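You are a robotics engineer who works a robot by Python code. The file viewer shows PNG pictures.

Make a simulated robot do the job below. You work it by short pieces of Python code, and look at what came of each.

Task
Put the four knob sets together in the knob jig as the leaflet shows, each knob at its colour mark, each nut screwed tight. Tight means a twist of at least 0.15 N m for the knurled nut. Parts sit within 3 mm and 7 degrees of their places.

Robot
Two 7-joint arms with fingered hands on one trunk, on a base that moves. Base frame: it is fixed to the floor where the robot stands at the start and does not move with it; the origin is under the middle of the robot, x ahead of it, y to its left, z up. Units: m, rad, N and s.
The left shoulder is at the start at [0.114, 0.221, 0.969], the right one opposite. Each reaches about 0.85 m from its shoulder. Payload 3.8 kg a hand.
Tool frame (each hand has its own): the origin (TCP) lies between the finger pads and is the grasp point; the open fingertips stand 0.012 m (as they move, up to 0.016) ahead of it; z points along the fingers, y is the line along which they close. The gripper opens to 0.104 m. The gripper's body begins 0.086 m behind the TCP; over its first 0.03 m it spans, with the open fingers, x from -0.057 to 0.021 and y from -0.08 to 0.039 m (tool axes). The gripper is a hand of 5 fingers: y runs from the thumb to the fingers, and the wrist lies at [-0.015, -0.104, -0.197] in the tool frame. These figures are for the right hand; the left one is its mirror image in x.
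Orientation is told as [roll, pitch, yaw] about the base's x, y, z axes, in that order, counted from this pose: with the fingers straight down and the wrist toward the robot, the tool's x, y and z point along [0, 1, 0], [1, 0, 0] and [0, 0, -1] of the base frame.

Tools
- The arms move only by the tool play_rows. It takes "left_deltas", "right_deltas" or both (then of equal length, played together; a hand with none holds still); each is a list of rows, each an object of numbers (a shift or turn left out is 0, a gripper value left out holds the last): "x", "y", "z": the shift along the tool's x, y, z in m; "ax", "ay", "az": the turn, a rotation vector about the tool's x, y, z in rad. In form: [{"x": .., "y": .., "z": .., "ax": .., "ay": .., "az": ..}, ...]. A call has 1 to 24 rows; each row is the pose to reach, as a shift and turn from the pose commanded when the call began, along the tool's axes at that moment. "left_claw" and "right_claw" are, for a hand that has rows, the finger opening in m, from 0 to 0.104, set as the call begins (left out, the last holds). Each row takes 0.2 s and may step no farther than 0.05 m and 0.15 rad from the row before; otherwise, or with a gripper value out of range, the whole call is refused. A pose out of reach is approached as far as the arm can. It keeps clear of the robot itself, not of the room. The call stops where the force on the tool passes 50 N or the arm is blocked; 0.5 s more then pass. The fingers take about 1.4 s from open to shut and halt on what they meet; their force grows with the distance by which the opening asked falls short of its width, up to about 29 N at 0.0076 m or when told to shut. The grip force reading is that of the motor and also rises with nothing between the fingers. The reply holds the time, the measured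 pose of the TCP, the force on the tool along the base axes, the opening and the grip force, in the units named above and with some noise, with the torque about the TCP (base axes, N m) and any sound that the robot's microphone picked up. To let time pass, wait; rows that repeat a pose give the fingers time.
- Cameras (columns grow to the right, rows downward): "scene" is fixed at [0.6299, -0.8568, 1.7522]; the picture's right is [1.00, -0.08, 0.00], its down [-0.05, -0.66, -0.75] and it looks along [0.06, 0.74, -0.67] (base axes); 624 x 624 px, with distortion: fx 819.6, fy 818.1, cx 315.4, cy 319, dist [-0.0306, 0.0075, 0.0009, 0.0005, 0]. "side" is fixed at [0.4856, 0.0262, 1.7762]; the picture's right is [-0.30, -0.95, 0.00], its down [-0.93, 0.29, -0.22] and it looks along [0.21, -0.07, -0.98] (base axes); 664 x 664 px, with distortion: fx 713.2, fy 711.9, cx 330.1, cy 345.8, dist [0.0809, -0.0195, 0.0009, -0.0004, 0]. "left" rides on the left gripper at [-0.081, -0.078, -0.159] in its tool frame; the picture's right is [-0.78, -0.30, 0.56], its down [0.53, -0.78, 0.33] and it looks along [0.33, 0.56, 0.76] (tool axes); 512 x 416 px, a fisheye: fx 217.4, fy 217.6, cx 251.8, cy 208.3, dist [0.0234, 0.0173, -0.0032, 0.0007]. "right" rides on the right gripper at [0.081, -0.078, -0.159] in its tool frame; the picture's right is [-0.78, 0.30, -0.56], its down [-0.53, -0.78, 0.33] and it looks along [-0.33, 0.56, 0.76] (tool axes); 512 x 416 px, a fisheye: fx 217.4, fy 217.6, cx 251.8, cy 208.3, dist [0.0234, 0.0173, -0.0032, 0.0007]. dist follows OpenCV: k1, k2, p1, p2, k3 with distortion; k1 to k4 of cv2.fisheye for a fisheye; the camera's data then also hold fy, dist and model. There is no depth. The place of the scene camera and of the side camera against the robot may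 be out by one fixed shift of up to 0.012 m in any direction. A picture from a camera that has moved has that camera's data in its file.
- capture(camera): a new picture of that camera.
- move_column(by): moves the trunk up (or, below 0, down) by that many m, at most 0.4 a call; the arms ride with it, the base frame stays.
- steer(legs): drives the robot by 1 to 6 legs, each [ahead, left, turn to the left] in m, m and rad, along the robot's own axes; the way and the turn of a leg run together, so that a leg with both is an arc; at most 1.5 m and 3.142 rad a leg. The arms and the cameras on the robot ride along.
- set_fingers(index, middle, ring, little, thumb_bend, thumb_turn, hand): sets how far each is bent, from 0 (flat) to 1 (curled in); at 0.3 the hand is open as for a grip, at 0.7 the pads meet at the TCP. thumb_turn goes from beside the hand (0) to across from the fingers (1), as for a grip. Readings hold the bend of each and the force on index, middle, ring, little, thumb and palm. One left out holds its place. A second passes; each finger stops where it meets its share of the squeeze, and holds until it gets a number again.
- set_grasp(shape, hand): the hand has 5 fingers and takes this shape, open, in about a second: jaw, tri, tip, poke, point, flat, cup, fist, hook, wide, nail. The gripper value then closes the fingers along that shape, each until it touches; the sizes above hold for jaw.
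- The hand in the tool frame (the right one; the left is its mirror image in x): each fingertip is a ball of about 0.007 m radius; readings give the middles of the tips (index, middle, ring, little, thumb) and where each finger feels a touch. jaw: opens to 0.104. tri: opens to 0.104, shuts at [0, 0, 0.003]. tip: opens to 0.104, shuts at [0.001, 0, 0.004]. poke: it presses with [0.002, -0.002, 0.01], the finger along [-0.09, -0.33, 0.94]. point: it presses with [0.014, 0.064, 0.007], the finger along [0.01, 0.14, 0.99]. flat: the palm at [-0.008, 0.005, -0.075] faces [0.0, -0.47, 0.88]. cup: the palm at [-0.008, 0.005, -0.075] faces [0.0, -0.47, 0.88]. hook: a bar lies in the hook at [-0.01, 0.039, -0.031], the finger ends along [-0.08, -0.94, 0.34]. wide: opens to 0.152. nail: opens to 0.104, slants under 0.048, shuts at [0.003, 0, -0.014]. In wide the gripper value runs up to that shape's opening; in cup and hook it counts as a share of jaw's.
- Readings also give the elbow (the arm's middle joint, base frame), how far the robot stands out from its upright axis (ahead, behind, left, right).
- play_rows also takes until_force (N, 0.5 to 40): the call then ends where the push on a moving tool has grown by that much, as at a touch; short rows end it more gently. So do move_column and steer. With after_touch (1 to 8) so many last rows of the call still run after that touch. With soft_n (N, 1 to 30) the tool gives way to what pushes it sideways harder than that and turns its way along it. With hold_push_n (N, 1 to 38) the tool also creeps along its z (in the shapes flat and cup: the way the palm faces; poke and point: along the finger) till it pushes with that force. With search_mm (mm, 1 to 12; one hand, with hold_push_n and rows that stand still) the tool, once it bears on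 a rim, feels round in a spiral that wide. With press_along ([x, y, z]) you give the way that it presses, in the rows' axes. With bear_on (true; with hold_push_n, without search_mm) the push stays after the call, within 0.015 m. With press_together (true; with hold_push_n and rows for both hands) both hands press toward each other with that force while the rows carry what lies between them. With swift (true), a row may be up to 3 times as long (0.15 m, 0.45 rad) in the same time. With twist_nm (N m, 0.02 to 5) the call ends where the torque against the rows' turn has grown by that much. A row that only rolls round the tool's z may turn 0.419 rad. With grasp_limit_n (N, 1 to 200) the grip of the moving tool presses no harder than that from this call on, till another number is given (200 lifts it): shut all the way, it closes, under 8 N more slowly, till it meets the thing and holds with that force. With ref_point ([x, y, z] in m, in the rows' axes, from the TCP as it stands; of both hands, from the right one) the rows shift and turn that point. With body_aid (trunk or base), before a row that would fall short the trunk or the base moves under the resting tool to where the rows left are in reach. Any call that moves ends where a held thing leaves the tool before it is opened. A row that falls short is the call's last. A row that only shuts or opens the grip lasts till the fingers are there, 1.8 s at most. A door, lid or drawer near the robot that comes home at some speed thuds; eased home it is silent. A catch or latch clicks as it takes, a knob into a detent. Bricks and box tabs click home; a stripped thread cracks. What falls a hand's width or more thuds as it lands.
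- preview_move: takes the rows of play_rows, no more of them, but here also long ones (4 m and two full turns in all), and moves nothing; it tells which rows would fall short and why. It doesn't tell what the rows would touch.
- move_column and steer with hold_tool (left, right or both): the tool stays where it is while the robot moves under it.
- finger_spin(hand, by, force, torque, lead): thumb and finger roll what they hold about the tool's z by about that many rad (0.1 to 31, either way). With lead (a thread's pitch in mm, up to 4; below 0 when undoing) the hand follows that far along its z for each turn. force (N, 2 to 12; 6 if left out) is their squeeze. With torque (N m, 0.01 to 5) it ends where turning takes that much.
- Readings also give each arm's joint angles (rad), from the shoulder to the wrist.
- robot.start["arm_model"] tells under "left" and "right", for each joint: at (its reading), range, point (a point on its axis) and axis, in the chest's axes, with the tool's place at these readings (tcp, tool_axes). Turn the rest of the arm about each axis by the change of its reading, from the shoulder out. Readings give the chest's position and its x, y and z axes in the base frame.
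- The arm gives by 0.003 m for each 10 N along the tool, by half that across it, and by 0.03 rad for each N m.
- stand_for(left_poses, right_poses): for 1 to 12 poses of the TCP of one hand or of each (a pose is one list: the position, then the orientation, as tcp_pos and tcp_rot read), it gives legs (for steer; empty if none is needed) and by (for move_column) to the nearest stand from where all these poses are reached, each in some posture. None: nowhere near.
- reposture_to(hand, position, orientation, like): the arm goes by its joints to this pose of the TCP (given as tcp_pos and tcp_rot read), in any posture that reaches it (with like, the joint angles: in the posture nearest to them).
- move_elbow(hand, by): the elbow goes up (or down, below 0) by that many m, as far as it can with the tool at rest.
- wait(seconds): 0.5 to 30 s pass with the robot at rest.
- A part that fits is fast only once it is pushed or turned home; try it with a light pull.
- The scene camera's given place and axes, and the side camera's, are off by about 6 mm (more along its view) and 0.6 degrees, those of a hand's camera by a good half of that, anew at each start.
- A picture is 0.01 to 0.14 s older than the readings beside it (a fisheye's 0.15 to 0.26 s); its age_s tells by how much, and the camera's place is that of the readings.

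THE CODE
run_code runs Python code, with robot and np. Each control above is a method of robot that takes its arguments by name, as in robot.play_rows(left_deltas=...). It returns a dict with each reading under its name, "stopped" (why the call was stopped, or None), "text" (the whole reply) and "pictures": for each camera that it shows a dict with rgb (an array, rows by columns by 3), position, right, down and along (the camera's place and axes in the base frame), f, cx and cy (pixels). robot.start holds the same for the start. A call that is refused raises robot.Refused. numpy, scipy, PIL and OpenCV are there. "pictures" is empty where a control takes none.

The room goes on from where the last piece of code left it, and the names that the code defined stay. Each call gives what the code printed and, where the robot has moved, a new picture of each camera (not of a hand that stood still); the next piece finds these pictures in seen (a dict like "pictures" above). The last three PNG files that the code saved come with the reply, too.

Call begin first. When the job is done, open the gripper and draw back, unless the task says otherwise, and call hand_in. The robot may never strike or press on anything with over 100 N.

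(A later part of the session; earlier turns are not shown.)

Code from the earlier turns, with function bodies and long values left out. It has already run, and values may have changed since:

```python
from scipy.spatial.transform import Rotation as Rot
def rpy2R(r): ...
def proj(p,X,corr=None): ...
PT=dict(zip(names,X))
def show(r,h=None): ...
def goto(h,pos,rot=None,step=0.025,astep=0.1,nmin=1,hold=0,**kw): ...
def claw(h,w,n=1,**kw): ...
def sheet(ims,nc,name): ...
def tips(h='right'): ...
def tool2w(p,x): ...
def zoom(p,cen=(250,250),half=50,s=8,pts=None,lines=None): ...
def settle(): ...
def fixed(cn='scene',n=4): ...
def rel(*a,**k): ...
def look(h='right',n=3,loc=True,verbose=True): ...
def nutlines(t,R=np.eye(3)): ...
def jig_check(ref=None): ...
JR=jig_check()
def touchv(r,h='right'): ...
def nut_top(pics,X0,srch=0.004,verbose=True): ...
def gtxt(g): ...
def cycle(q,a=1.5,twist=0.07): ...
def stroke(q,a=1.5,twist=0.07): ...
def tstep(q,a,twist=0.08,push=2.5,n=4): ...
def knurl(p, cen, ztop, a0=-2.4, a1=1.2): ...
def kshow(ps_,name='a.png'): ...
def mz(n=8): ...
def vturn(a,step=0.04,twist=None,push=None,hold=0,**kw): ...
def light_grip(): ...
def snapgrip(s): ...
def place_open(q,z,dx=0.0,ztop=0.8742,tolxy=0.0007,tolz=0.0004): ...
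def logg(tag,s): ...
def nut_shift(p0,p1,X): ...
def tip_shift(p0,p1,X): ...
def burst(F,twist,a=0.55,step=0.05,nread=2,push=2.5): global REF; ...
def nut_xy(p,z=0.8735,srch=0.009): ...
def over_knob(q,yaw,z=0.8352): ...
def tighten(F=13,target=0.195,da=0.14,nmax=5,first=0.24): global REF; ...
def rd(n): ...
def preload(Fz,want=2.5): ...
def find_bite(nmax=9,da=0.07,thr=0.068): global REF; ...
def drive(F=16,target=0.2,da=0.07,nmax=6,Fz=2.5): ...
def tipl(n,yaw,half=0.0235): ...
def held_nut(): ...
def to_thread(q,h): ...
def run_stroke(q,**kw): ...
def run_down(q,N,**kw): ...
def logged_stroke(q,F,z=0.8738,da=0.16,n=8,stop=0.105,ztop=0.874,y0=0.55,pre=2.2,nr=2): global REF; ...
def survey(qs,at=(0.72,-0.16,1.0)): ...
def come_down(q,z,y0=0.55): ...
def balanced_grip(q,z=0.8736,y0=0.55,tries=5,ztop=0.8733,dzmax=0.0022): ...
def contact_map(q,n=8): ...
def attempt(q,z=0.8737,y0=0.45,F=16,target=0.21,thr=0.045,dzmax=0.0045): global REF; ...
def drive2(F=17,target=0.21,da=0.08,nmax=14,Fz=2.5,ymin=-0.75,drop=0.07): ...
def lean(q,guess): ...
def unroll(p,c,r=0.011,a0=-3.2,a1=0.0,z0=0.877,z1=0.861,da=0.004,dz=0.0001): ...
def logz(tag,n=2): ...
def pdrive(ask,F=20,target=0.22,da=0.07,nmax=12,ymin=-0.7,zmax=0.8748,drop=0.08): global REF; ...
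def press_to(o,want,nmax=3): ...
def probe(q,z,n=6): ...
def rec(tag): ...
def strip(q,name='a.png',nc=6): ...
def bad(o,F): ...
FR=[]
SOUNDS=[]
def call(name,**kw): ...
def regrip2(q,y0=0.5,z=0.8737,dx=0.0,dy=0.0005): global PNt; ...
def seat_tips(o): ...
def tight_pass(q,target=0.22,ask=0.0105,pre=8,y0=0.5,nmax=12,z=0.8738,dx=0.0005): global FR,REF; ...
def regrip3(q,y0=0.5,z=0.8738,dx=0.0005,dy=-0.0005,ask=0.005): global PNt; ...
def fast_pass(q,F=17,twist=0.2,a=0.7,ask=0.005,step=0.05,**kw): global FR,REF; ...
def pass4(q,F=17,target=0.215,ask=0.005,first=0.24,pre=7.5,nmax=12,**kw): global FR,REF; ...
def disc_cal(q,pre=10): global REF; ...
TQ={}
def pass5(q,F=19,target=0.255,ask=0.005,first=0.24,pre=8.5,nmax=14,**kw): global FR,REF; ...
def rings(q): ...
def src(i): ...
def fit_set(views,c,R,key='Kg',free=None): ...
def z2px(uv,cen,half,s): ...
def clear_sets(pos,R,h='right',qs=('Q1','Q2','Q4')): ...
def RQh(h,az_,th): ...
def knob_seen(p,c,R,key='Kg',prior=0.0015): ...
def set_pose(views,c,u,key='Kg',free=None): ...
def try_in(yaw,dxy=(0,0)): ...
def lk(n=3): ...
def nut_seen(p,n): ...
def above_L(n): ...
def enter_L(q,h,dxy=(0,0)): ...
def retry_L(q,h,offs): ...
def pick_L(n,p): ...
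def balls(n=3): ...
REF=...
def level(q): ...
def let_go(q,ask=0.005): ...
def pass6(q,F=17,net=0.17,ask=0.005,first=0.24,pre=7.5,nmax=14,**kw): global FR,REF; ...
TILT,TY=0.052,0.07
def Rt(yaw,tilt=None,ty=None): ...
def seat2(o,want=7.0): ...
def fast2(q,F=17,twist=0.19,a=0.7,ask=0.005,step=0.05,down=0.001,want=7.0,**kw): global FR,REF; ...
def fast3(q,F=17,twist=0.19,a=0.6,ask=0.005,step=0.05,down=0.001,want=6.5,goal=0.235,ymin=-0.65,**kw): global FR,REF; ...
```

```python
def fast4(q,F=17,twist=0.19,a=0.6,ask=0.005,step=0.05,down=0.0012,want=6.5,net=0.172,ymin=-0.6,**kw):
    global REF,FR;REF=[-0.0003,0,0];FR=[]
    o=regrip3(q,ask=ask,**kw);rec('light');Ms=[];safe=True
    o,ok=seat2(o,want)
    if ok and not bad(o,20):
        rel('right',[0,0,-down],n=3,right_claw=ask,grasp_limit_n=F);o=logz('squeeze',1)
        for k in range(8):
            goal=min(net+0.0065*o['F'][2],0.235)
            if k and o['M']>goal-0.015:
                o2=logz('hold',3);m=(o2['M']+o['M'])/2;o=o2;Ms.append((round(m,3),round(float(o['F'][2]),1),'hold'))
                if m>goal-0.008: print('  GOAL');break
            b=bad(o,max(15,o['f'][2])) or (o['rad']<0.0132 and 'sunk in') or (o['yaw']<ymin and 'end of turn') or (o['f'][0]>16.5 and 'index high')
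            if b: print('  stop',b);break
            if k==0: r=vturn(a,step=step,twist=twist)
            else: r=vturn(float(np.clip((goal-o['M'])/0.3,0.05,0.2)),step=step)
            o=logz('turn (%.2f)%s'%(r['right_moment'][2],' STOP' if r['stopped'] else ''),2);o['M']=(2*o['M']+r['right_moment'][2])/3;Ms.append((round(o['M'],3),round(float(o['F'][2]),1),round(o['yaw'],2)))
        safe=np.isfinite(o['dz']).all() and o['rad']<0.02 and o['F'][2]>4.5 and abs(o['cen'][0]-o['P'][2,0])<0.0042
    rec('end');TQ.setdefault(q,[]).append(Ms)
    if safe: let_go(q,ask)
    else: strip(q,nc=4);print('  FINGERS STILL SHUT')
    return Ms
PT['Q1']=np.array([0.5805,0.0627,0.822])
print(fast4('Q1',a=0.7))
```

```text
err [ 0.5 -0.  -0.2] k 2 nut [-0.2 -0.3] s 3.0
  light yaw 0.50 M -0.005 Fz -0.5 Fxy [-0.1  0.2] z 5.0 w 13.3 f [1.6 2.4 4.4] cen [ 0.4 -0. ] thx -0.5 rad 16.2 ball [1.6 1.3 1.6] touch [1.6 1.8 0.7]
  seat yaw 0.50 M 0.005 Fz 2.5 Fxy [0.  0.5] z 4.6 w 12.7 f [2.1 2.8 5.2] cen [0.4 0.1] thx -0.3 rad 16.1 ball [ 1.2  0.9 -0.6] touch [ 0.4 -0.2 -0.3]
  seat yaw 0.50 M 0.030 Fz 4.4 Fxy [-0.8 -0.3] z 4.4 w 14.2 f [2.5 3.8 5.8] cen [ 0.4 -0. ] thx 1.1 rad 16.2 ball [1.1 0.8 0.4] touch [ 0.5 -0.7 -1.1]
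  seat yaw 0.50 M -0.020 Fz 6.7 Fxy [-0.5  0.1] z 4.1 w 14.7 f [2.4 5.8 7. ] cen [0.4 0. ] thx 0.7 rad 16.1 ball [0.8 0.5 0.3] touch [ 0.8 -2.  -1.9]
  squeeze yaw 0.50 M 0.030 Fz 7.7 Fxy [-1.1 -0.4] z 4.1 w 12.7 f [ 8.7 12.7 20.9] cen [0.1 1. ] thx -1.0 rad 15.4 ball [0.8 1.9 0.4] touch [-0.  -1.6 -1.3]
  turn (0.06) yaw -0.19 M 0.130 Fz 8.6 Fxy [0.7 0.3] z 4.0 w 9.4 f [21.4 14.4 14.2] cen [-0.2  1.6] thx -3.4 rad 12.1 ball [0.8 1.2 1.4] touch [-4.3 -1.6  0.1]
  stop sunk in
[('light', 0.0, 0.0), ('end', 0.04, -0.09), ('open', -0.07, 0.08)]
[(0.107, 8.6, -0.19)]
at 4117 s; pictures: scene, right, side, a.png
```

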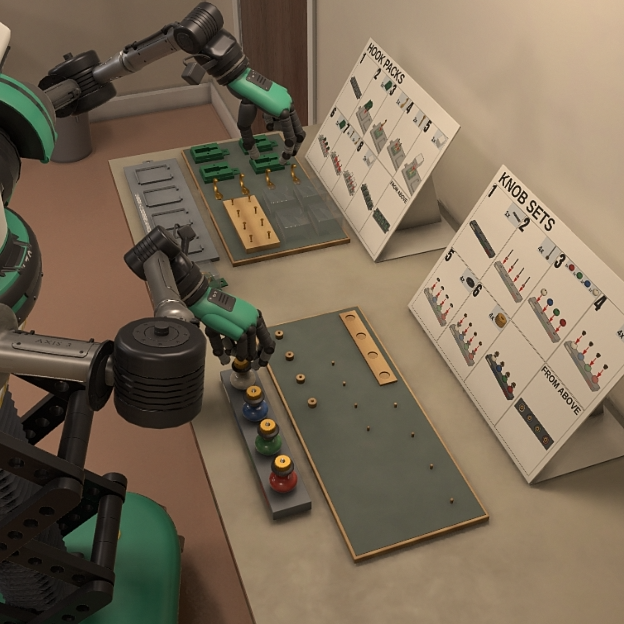

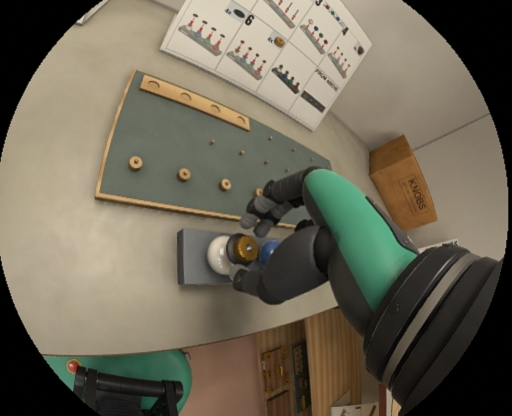

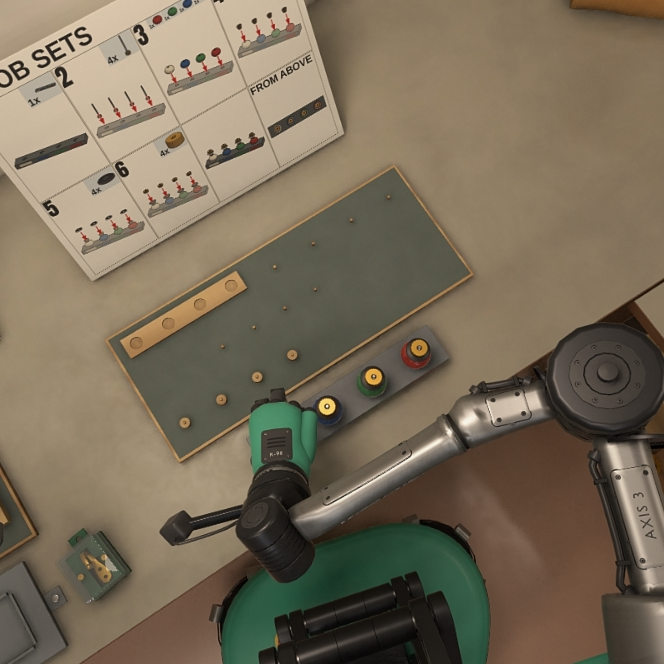

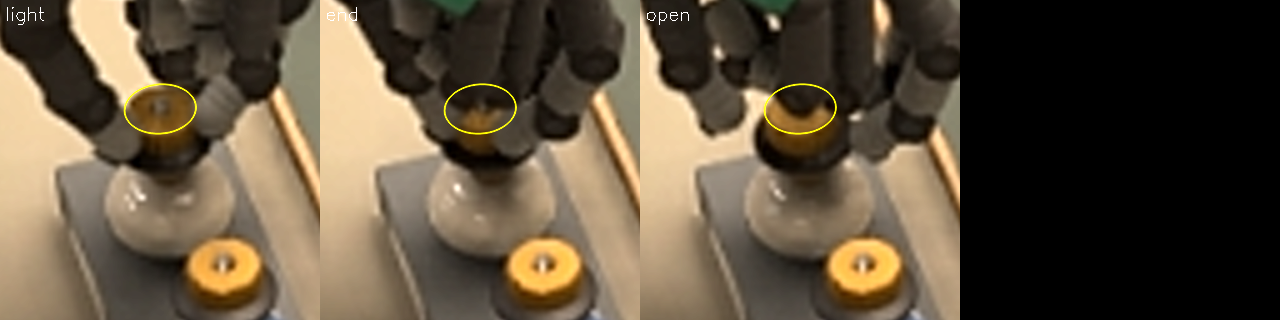

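```python
print(fast4('Q1',a=0.6,F=16,want=7.2,down=0.0014))
```

```text
err [-0.   0.  -0.2] k 2 nut [-0.3 -0.4] s 3.5
  light yaw 0.50 M 0.005 Fz 0.6 Fxy [0.5 1. ] z 5.4 w 15.4 f [2.  2.4 3. ] cen [-0.5 -0.7] thx 0.1 rad 16.2 ball [1.2 3.2 1.8] touch [1.4 0.4 1.4]
  seat yaw 0.50 M 0.020 Fz 1.2 Fxy [-0.6  1.5] z 3.7 w 16.0 f [2.  4.2 3. ] cen [-0.5 -0.7] thx 0.4 rad 16.2 ball [-0.6  1.4  1. ] touch [-0.8 -2.7 -0.2]
  seat yaw 0.50 M 0.025 Fz 4.4 Fxy [0.3 2.3] z 3.3 w 16.4 f [2.2 5.8 3.3] cen [-0.5 -0.7] thx 0.4 rad 16.2 ball [-0.9  1.   0.6] touch [-0.8 -4.   0. ]
  seat yaw 0.50 M 0.010 Fz 4.0 Fxy [0.  2.1] z 3.3 w 16.4 f [2.3 5.7 3.2] cen [-0.5 -0.7] thx 0.4 rad 16.2 ball [-0.9  1.   0.6] touch [-1.  -4.  -0.2]
  seat yaw 0.50 M 0.025 Fz 6.0 Fxy [-0.   2.4] z 4.6 w 16.6 f [2.7 7.2 3.2] cen [-0.7 -0.6] thx 0.4 rad 16.2 ball [0.4 2.5 1.8] touch [-0.2 -3.2  0.8]
  seat yaw 0.50 M 0.005 Fz 8.0 Fxy [-1.1  2.4] z 3.0 w 16.9 f [2.3 8.4 3.6] cen [-0.7 -0.9] thx -1.2 rad 16.5 ball [-1.2  0.9 -0.3] touch [-1.8 -5.  -0.5]
  squeeze yaw 0.50 M -0.030 Fz 8.8 Fxy [-1.6  2.3] z 3.8 w 13.7 f [ 9.3 15.3 15.2] cen [-0.2 -0.3] thx -1.5 rad 15.1 ball [0.3 2.3 1.2] touch [-3.9 -2.4  0.1]
  turn (0.15) yaw -0.10 M 0.165 Fz 11.2 Fxy [-0.2  1.7] z 3.8 w 13.5 f [12.8 14.2 16.2] cen [-0.2 -0.5] thx 0.8 rad 15.3 ball [ 0.2  2.3 -0.8] touch [-3.9 -1.3 -0.5]
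  turn (0.20) yaw -0.29 M 0.180 Fz 11.1 Fxy [1.3 2.6] z 3.9 w 12.7 f [11.1 17.2 16. ] cen [-0.5 -0.3] thx -0.1 rad 15.5 ball [-0.3  1.3  0.2] touch [-5.  -1.4  0.3]
  turn (0.19) yaw -0.46 M 0.160 Fz 11.7 Fxy [2.9 2.7] z 4.0 w 11.9 f [11.4 22.5 15.5] cen [-0.5  0.1] thx 2.9 rad 15.2 ball [-0.1  1.4 -0.2] touch [-6.6 -1.6 -1.5]
  stop unbalanced
[('light', 0.0, 0.0), ('end', -0.14, 0.13), ('open', -0.07, -0.03)]
[(0.16, 11.2, -0.1), (0.187, 11.1, -0.29), (0.17, 11.7, -0.46)]
at 4155 s; pictures: scene, right, side, a.png
```

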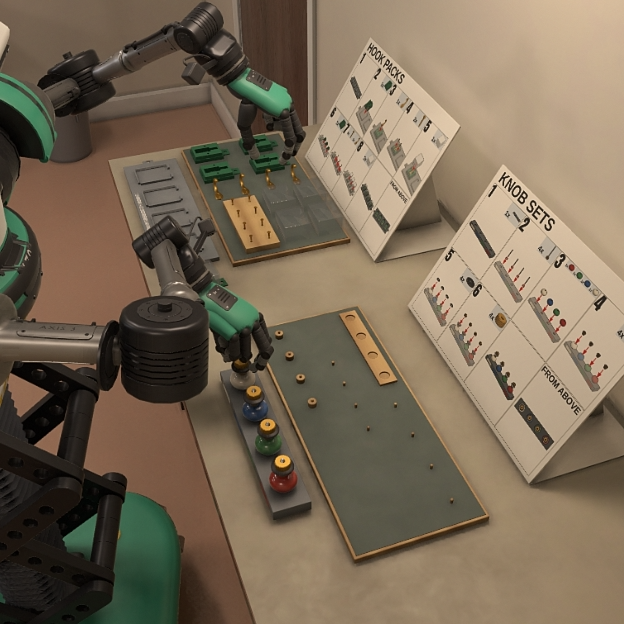

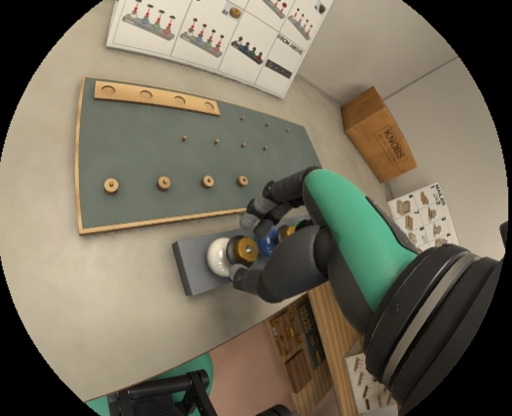

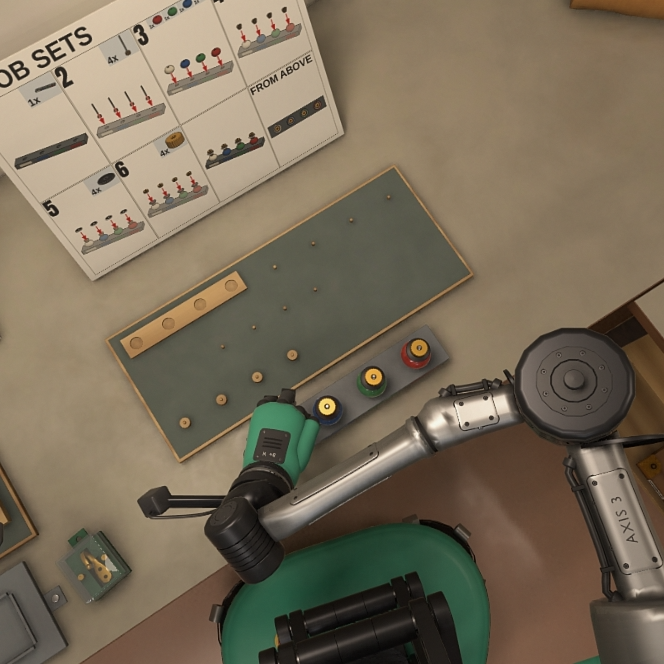

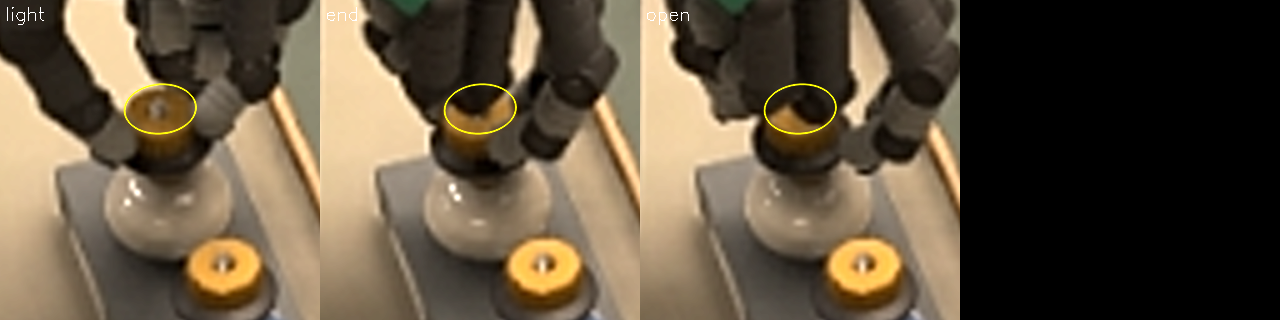

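```python
print(fast4('Q1',a=0.5,F=17,want=6.5,down=0.0012,dy=0.0005))
```

```text
err [-0.5  0.3 -0.2] k 3 nut [-0.5 -0.4] s 3.2
  light yaw 0.50 M -0.010 Fz 0.8 Fxy [ 0.6 -0.2] z 5.9 w 12.1 f [2.2 1.6 3.9] cen [-0.1  0.6] thx 0.2 rad 16.5 ball [1.4 2.8 2.3] touch [1.1 3.1 1.4]
  seat yaw 0.50 M 0.010 Fz 2.0 Fxy [-0.1  0.3] z 5.3 w 12.4 f [2.4 1.8 4.2] cen [-0.1  0.6] thx 0.2 rad 16.5 ball [0.8 2.2 1.7] touch [0.7 3.5 0.8]
  seat yaw 0.51 M 0.010 Fz 3.3 Fxy [-0.4  0.7] z 6.1 w 13.9 f [2.4 1.8 4.5] cen [-0.1  0.6] thx 0.2 rad 16.5 ball [1.6 2.9 2.5] touch [1.5 4.3 2.7]
  seat yaw 0.51 M 0.020 Fz 5.2 Fxy [-0.  -0.1] z 5.7 w 14.0 f [2.4 2.4 4.7] cen [-0.1  0.6] thx 0.2 rad 16.5 ball [1.2 2.6 2.1] touch [1.4 1.7 0.8]
  seat yaw 0.51 M 0.030 Fz 7.0 Fxy [-0.5  0.9] z 2.9 w 14.2 f [2.6 4.4 5. ] cen [-0.5  0.1] thx 0.2 rad 16.0 ball [-1.5  2.3 -0.8] touch [-2.3 -3.1 -1.5]
  squeeze yaw 0.51 M 0.040 Fz 10.2 Fxy [-0.6  0.3] z 2.5 w 12.6 f [ 8.9 13.1 19. ] cen [0.6 0.7] thx -1.5 rad 14.7 ball [-1.1  0.4 -1.7] touch [-4.8 -1.4 -2. ]
  turn (-0.03) yaw 0.01 M -0.015 Fz 6.8 Fxy [0.7 4.7] z 3.0 w 5.9 f [0.  5.4 4.8] cen [-4.6 21.5] thx 3.3 rad 18.8 ball [-1.1  3.5  5.3] touch [ nan -1.8  nan]
  stop lost touch
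[('light', 0.0, 0.0), ('end', -0.38, 0.44)]
  FINGERS STILL SHUT
[(-0.02, 6.8, 0.01)]
at 4181 s; pictures: scene, right, side, a.png
```

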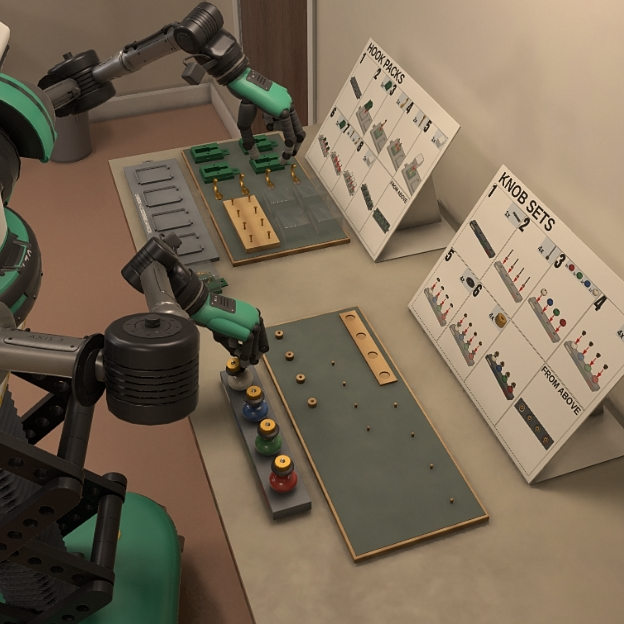

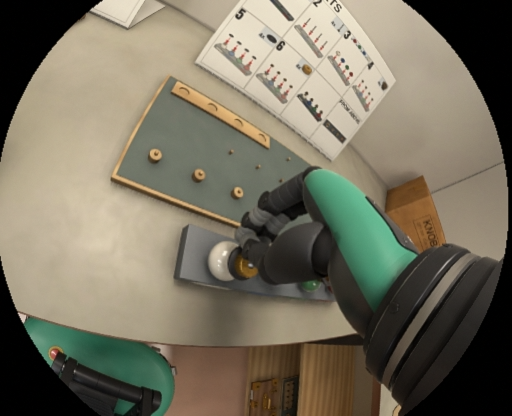

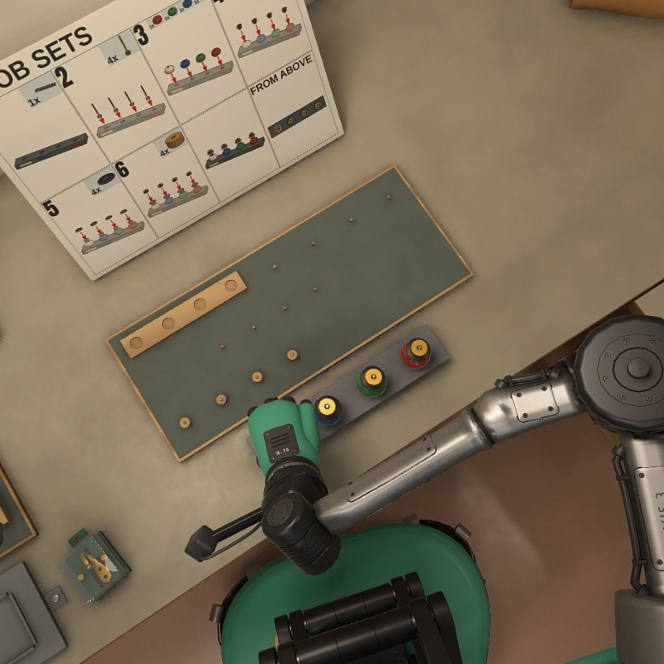

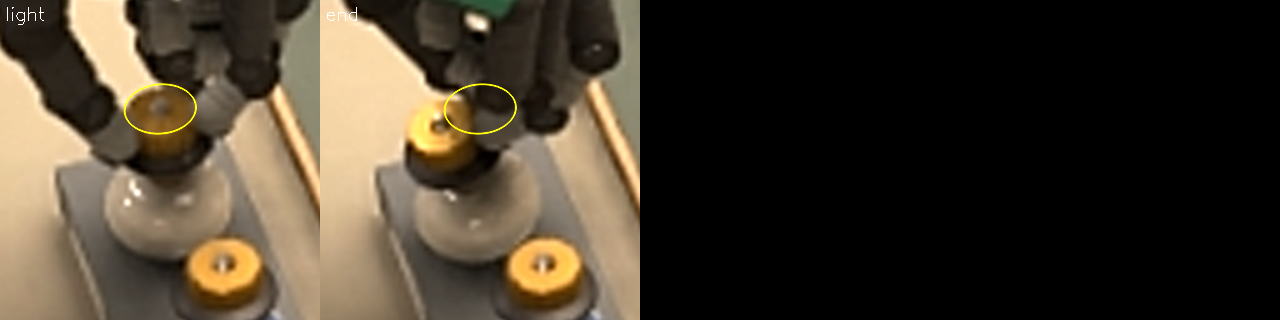

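```python
s=settle();show(s,'right');print(np.round(tips()*1e3,1).tolist());tv=touchv(s);print(None if tv is None else np.round(tv*1e3,1).tolist())
p=look(n=3,verbose=False);ps=fixed('scene',8);pl=look('left',n=3,verbose=False)
X=nut_top([p,ps],np.r_[PT['Q1'][:2]+[-0.013,-0.004],0.872]);print((X[:2]-PT['Q1'][:2])*1e3)
T=tips();print([np.round((tool2w(p,T[i])-np.r_[PT['Q1'][:2],0.87])*1e3,1).tolist() for i in (0,1,4)])
c=np.r_[PT['Q1'][:2],0.855]
sheet([zoom(p,proj(p,c,p['corr']),40,8,lines=nutlines(np.r_[PT['Q1'][:2],0.8738])),zoom(ps,proj(ps,c,ps['corr']),32,10,lines=nutlines(np.r_[PT['Q1'][:2],0.8738])),zoom(pl,proj(pl,c,pl['corr']),26,12,lines=nutlines(np.r_[PT['Q1'][:2],0.8738]))],3,'a.png')
```

```text
t=4181.8 stopped=None
 right pos [0.5809 0.0644 0.8731] rot [-0.067 -0.058  0.008] F [4.5, 2.4, 6.8] M [-0.02, 0.01, -0.04] w 0.0063 gf 3.6 ff [0.0, 4.9, 0.1, 0.0, 9.2, 0.0] q [ 1.71  0.35 -1.92  2.12 -2.41  1.53 -1.25]
[[9.4, 8.2, 4.0], [-9.2, 3.2, 0.4], [-24.8, -6.3, -61.8], [-35.7, -6.8, -67.1], [3.9, 4.7, -1.6]]
[[nan, nan, nan], [-4.7, 1.1, 4.8], [nan, nan, nan], [nan, nan, nan], [1.4, 1.1, 0.6]]
  nut top [0.5675 0.0564 0.8717] [('right', [-0.14, 0.0], 9.7, np.float64(2.5)), ('scene', [0.19, 0.07], 9.5, np.float64(3.6))]
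[-12.9618  -6.2919]
[[8.8, 11.8, -2.3], [3.7, -6.5, 2.3], [5.0, 6.7, 3.5]]
Traceback (most recent call last):
  File "code355", line 6, in <module>
    sheet([zoom(p,proj(p,c,p['corr']),40,8,lines=nutlines(np.r_[PT['Q1'][:2],0.8738])),zoom(ps,proj(ps,c,ps['corr']),32,10,lines=nutlines(np.r_[PT['Q1'][:2],0.8738])),zoom(pl,proj(pl,c,pl['corr']),26,12,lines=nutlines(np.r_[PT['Q1'][:2],0.8738]))],3,'a.png')
    ~~~~~^^^^^^^^^^^^^^^^^^^^^^^^^^^^^^^^^^^^^^^^^^^^^^^^^^^^^^^^^^^^^^^^^^^^^^^^^^^^^^^^^^^^^^^^^^^^^^^^^^^^^^^^^^^^^^^^^^^^^^^^^^^^^^^^^^^^^^^^^^^^^^^^^^^^^^^^^^^^^^^^^^^^^^^^^^^^^^^^^^^^^^^^^^^^^^^^^^^^^^^^^^^^^^^^^^^^^^^^^^^^^^^^^^^^^^^^^^^^^^^^^^^^^^^^^
  File "code11", line 14, in sheet
    Image.fromarray(np.vstack([np.hstack(ims[i:i+nc]) for i in range(0,len(ims),nc)]).astype(np.uint8)).save(name)
                               ~~~~~~~~~^^^^^^^^^^^^^
ValueError: all the input array dimensions except for the concatenation axis must match exactly, but along dimension 0, the array at index 0 has size 640 and the array at index 2 has size 624
at 4182 s; pictures: scene, side
```

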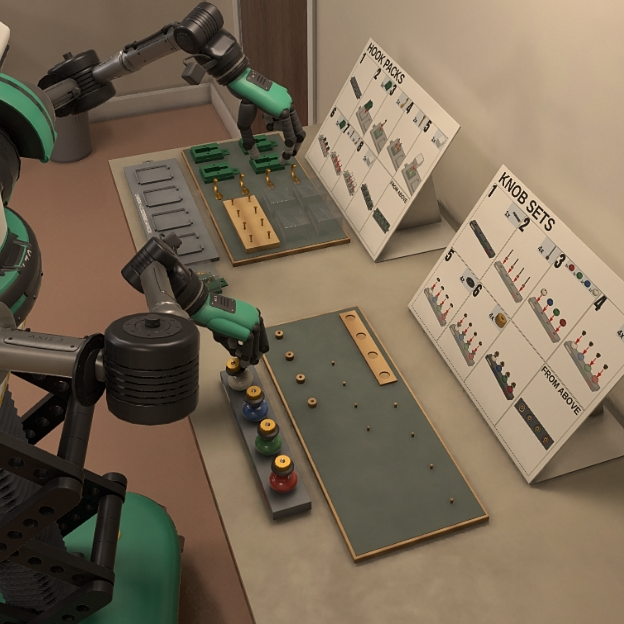

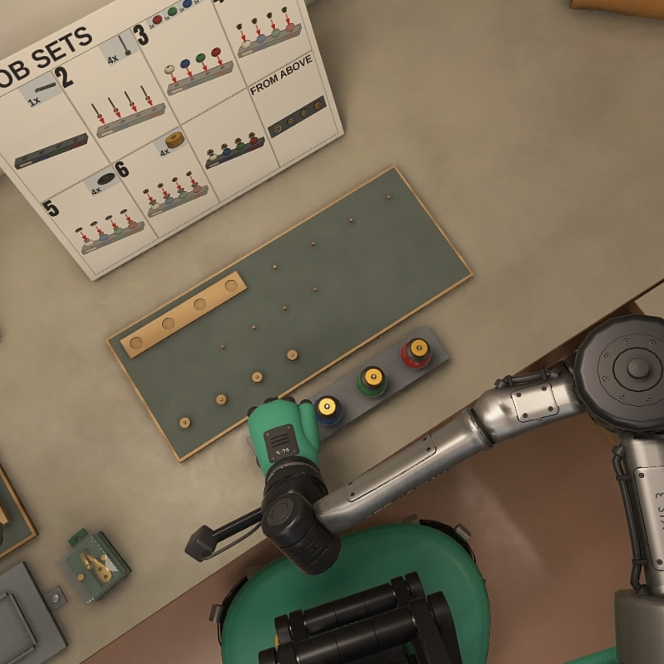

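```python
L0=nutlines(np.r_[PT['Q1'][:2],0.8738])
sheet([zoom(p,proj(p,c,p['corr']),40,8,lines=L0),zoom(ps,proj(ps,c,ps['corr']),32,10,lines=L0),zoom(pl,proj(pl,c,pl['corr']),20,16,lines=L0)],3,'a.png')
```

```text
at 4182 s; pictures: a.png
```

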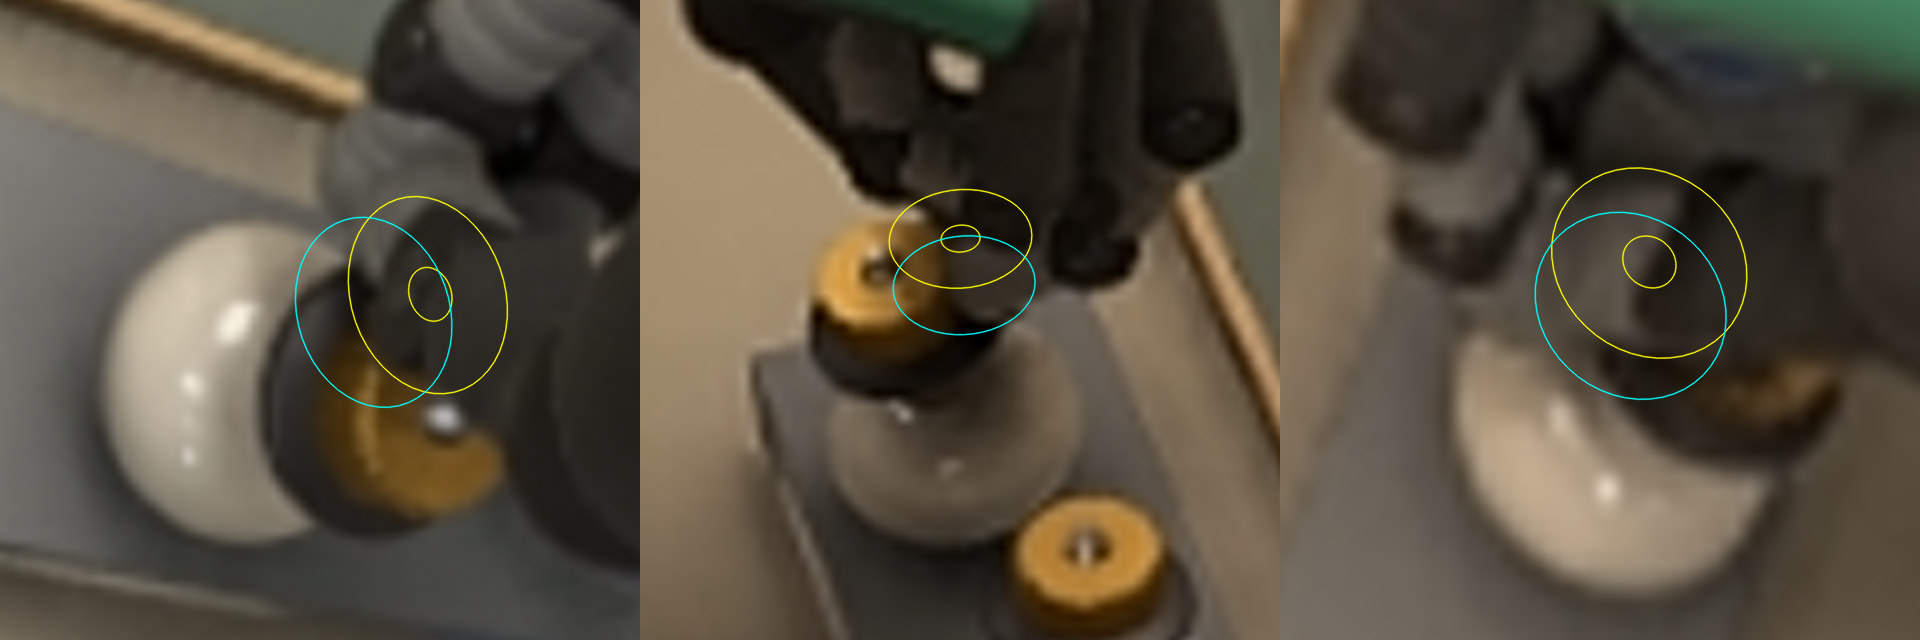

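```python
FR=[];rec('start')
s=claw('right',0.003,n=2,grasp_limit_n=3);s=settle();print(s['right_force'],s['right_finger forces']);rec('eased')
for k in range(4):
    r=rel('right',[0.0009,0.0004,0.0009],n=2);s=settle();print(s['right_force'],s['right_finger forces'],s['right_width']);rec('back%d'%k)
p,ps,X=lean('Q1',np.array([-0.011,-0.005]));strip('Q1',nc=6)
```

```text
[3.8, 2.0, 6.6] [0.0, 5.1, 0.0, 0.0, 8.8, 0.0]
[3.9, 1.6, 5.5] [0.0, 4.1, 0.1, 0.0, 8.2, 0.0] 0.0063
[2.5, 1.7, 5.8] [0.0, 3.6, 0.0, 0.0, 7.1, 0.0] 0.0052
[2.5, 1.6, 4.4] [0.1, 3.0, 0.0, 0.0, 6.2, 0.0] 0.0052
STOPPED stopped in row 2 (right hand): the held thing left the tool; the commanded pose is now the measured one
[4.9, 2.4, 4.8] [0.1, 0.0, 0.0, 0.0, 6.7, 0.0] 0.0039
nut top [-13.1  -5.7] 0.8722
[('start', 0.0, 0.0), ('eased', 0.0, -0.02), ('back0', -0.01, 0.01), ('back1', 0.04, -0.02), ('back2', -0.02, -0.01), ('back3', 0.01, 0.01)]
at 4188 s; pictures: scene, right, side, a.png
```

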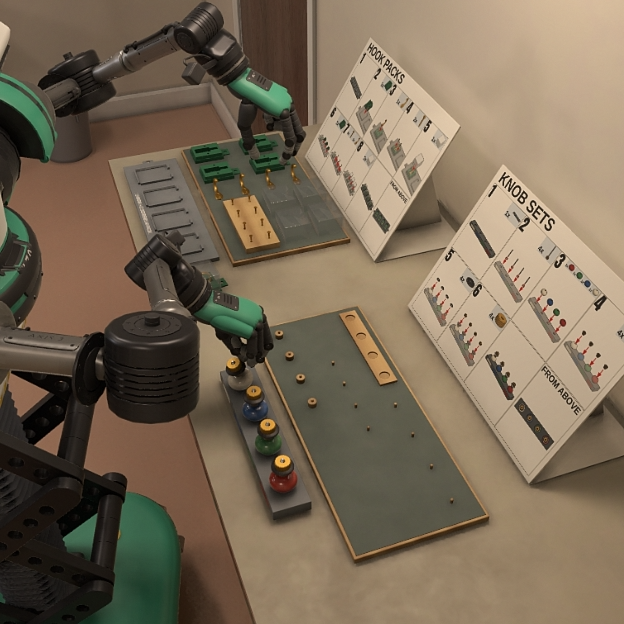

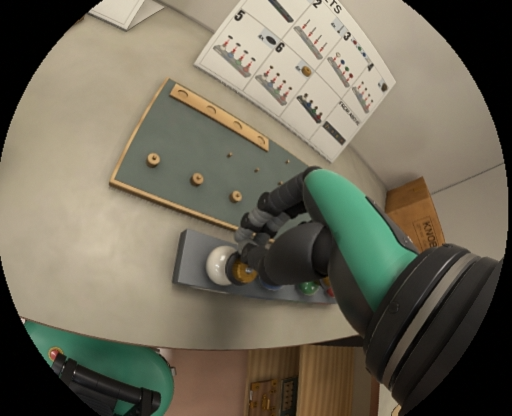

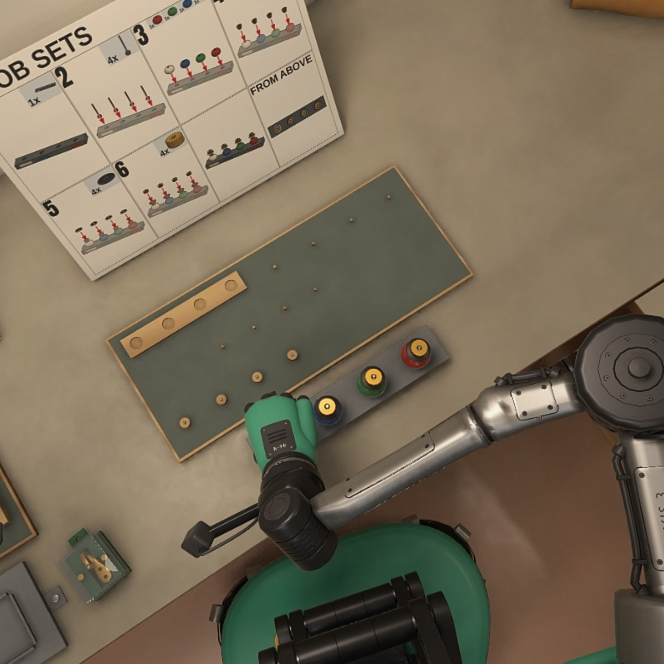

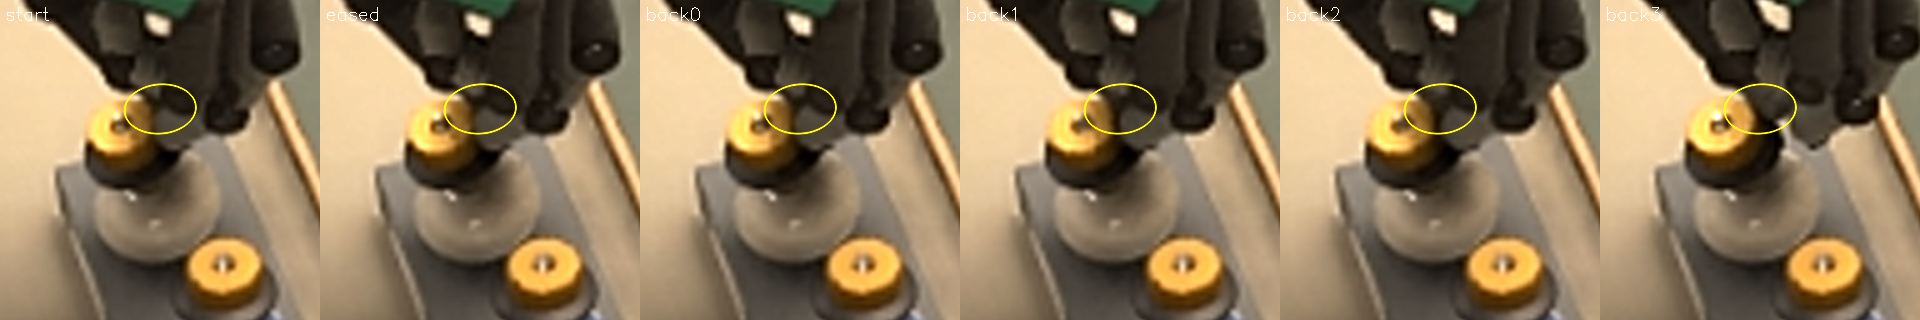

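```python
FR=[];rec('start');print(np.round(tips()[[0,1,4]]*1e3,1).tolist())
for k in range(10):
    r=rel('right',[0.0018,0.0005,0.0002],n=2);s=settle();print(s['right_force'],s['right_finger forces'],s['right_width'],np.round(tips()[4]*1e3,1))
    if k%2: rec('b%d'%k)
    if max(s['right_finger forces'])<0.3: break
rec('end');p,ps,X=lean('Q1',np.array([-0.011,-0.005]));strip('Q1',nc=6)
```

```text
[[8.8, 8.5, 4.1], [-8.8, 8.8, 4.8], [2.0, -2.5, 1.2]]
[-6.5, 0.5, 9.6] [0.0, 0.0, 0.1, 0.0, 12.5, 0.1] 0.0052 [ -2.  -19.2   4.2]
[3.0, 1.9, 5.7] [0.0, 0.0, 0.0, 0.0, 6.6, 0.0] 0.0041 [ 1.4 -4.5  0.5]
[5.0, 1.9, 11.5] [0.1, 0.0, 0.1, 0.0, 11.8, 0.0] 0.0027 [ 0.  -8.8  2.5]
[4.2, 1.5, 10.2] [0.0, 0.0, 0.1, 0.1, 10.3, 0.1] 0.005 [ -0.1 -10.4   2. ]
[1.2, 1.2, 11.1] [0.0, 0.0, 0.1, 0.0, 11.0, 0.0] 0.0027 [  0.1 -10.3   4.2]
[-1.5, 0.5, 10.9] [0.0, 0.0, 0.0, 0.0, 10.9, 0.0] 0.003 [ -0.3 -10.7   3.8]
[0.6, 1.9, 0.6] [0.1, 0.0, 0.0, 0.0, 2.2, 0.1] 0.0028 [ 3.  -8.9  3.2]
[0.8, 3.5, 1.0] [0.1, 0.0, 0.1, 0.0, 3.7, 0.0] 0.003 [ 0.5 -9.7  2.2]
[0.6, 3.2, 1.0] [0.1, 0.0, 0.0, 0.0, 2.6, 0.0] 0.005 [-1.4 -9.3  2.9]
[-0.4, 1.0, 0.8] [0.0, 0.0, 0.0, 0.1, 0.5, 0.0] 0.0017 [-1.5 -8.8  3.7]
nut top [-9.2 -6.3] 0.8774
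[('start', 0.0, 0.0), ('b1', 0.13, 0.41), ('b3', 0.16, 0.46), ('b5', 0.19, 0.46), ('b7', 0.23, 0.52), ('b9', 0.25, 0.54), ('end', 0.23, 0.54)]
at 4202 s; pictures: scene, right, side, a.png
```

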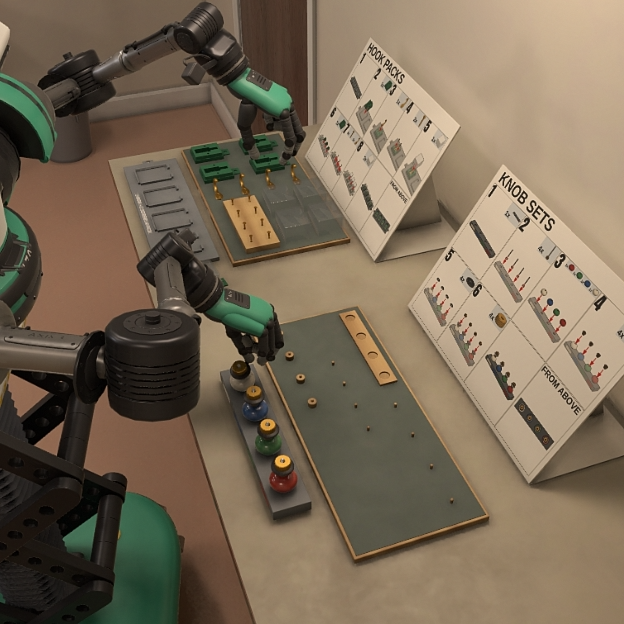

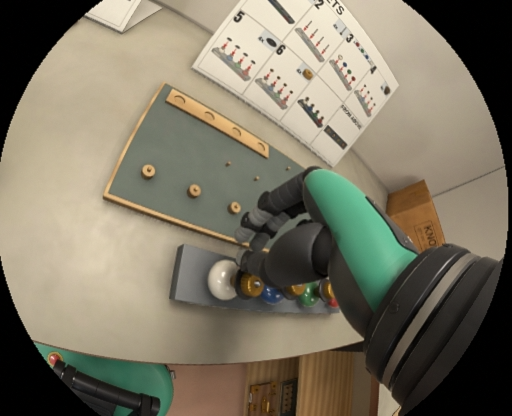

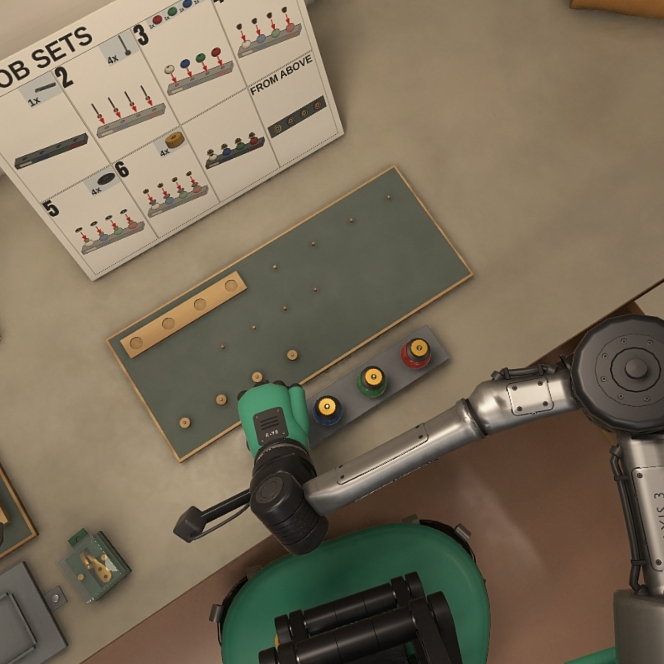

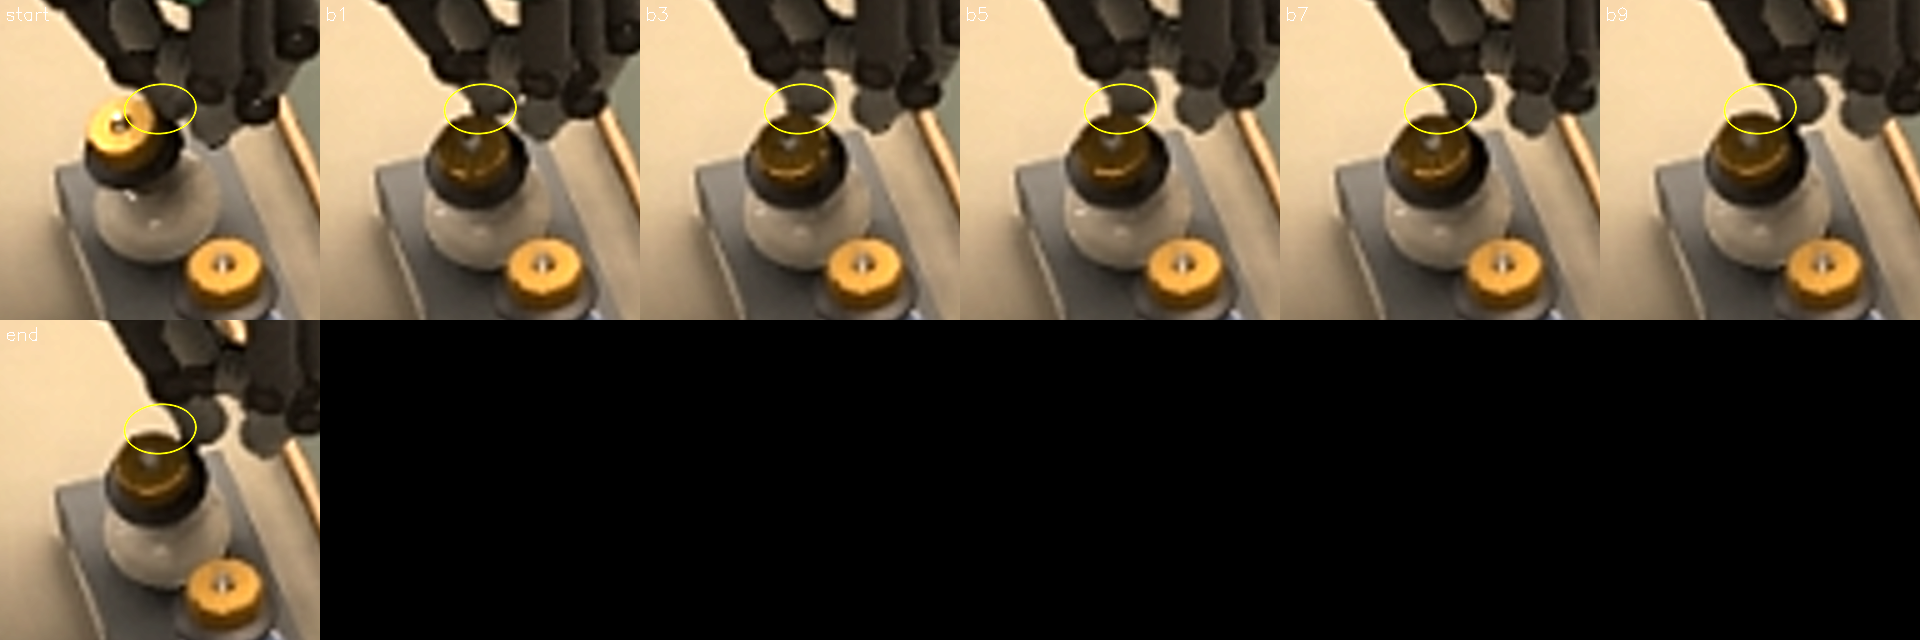

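```python
r=rel('right',[0.004,0.004,0.002],n=4);s=settle();print(s['right_force'],s['right_finger forces'])
r=rel('right',[0.006,0.004,0.012],n=5);r=rel('right',[0.005,0,0.035],n=5)
goto('right',(0.68,-0.03,1.0),[0,0,0.3],step=0.02,right_claw=0.033);settle()
pR=look(n=5,verbose=False);ps=fixed('scene',8);pS=fixed('side',8)
X=nut_top([pR,pS],np.r_[PT['Q1'][:2]+[-0.003,-0.013],0.872],srch=0.006);print((X[:2]-PT['Q1'][:2])*1e3)
c=np.r_[PT['Q1'][:2],0.85];L0=nutlines(np.r_[PT['Q1'][:2],0.8738])
sheet([zoom(q,proj(q,c,q['corr']),32,10,lines=L0) for q in (pR,ps,pS)],3,'a.png')
```

```text
[-0.5, 0.2, 0.7] [0.0, 0.0, 0.1, 0.0, 0.0, 0.1]
  nut top [0.578  0.049  0.8721] [('right', [-0.03, 0.03], 10.7, np.float64(7.1)), ('side', [0.0, -0.0], 10.5, np.float64(6.9))]
[ -2.5473 -13.7061]
at 4209 s; pictures: scene, right, side, a.png
```

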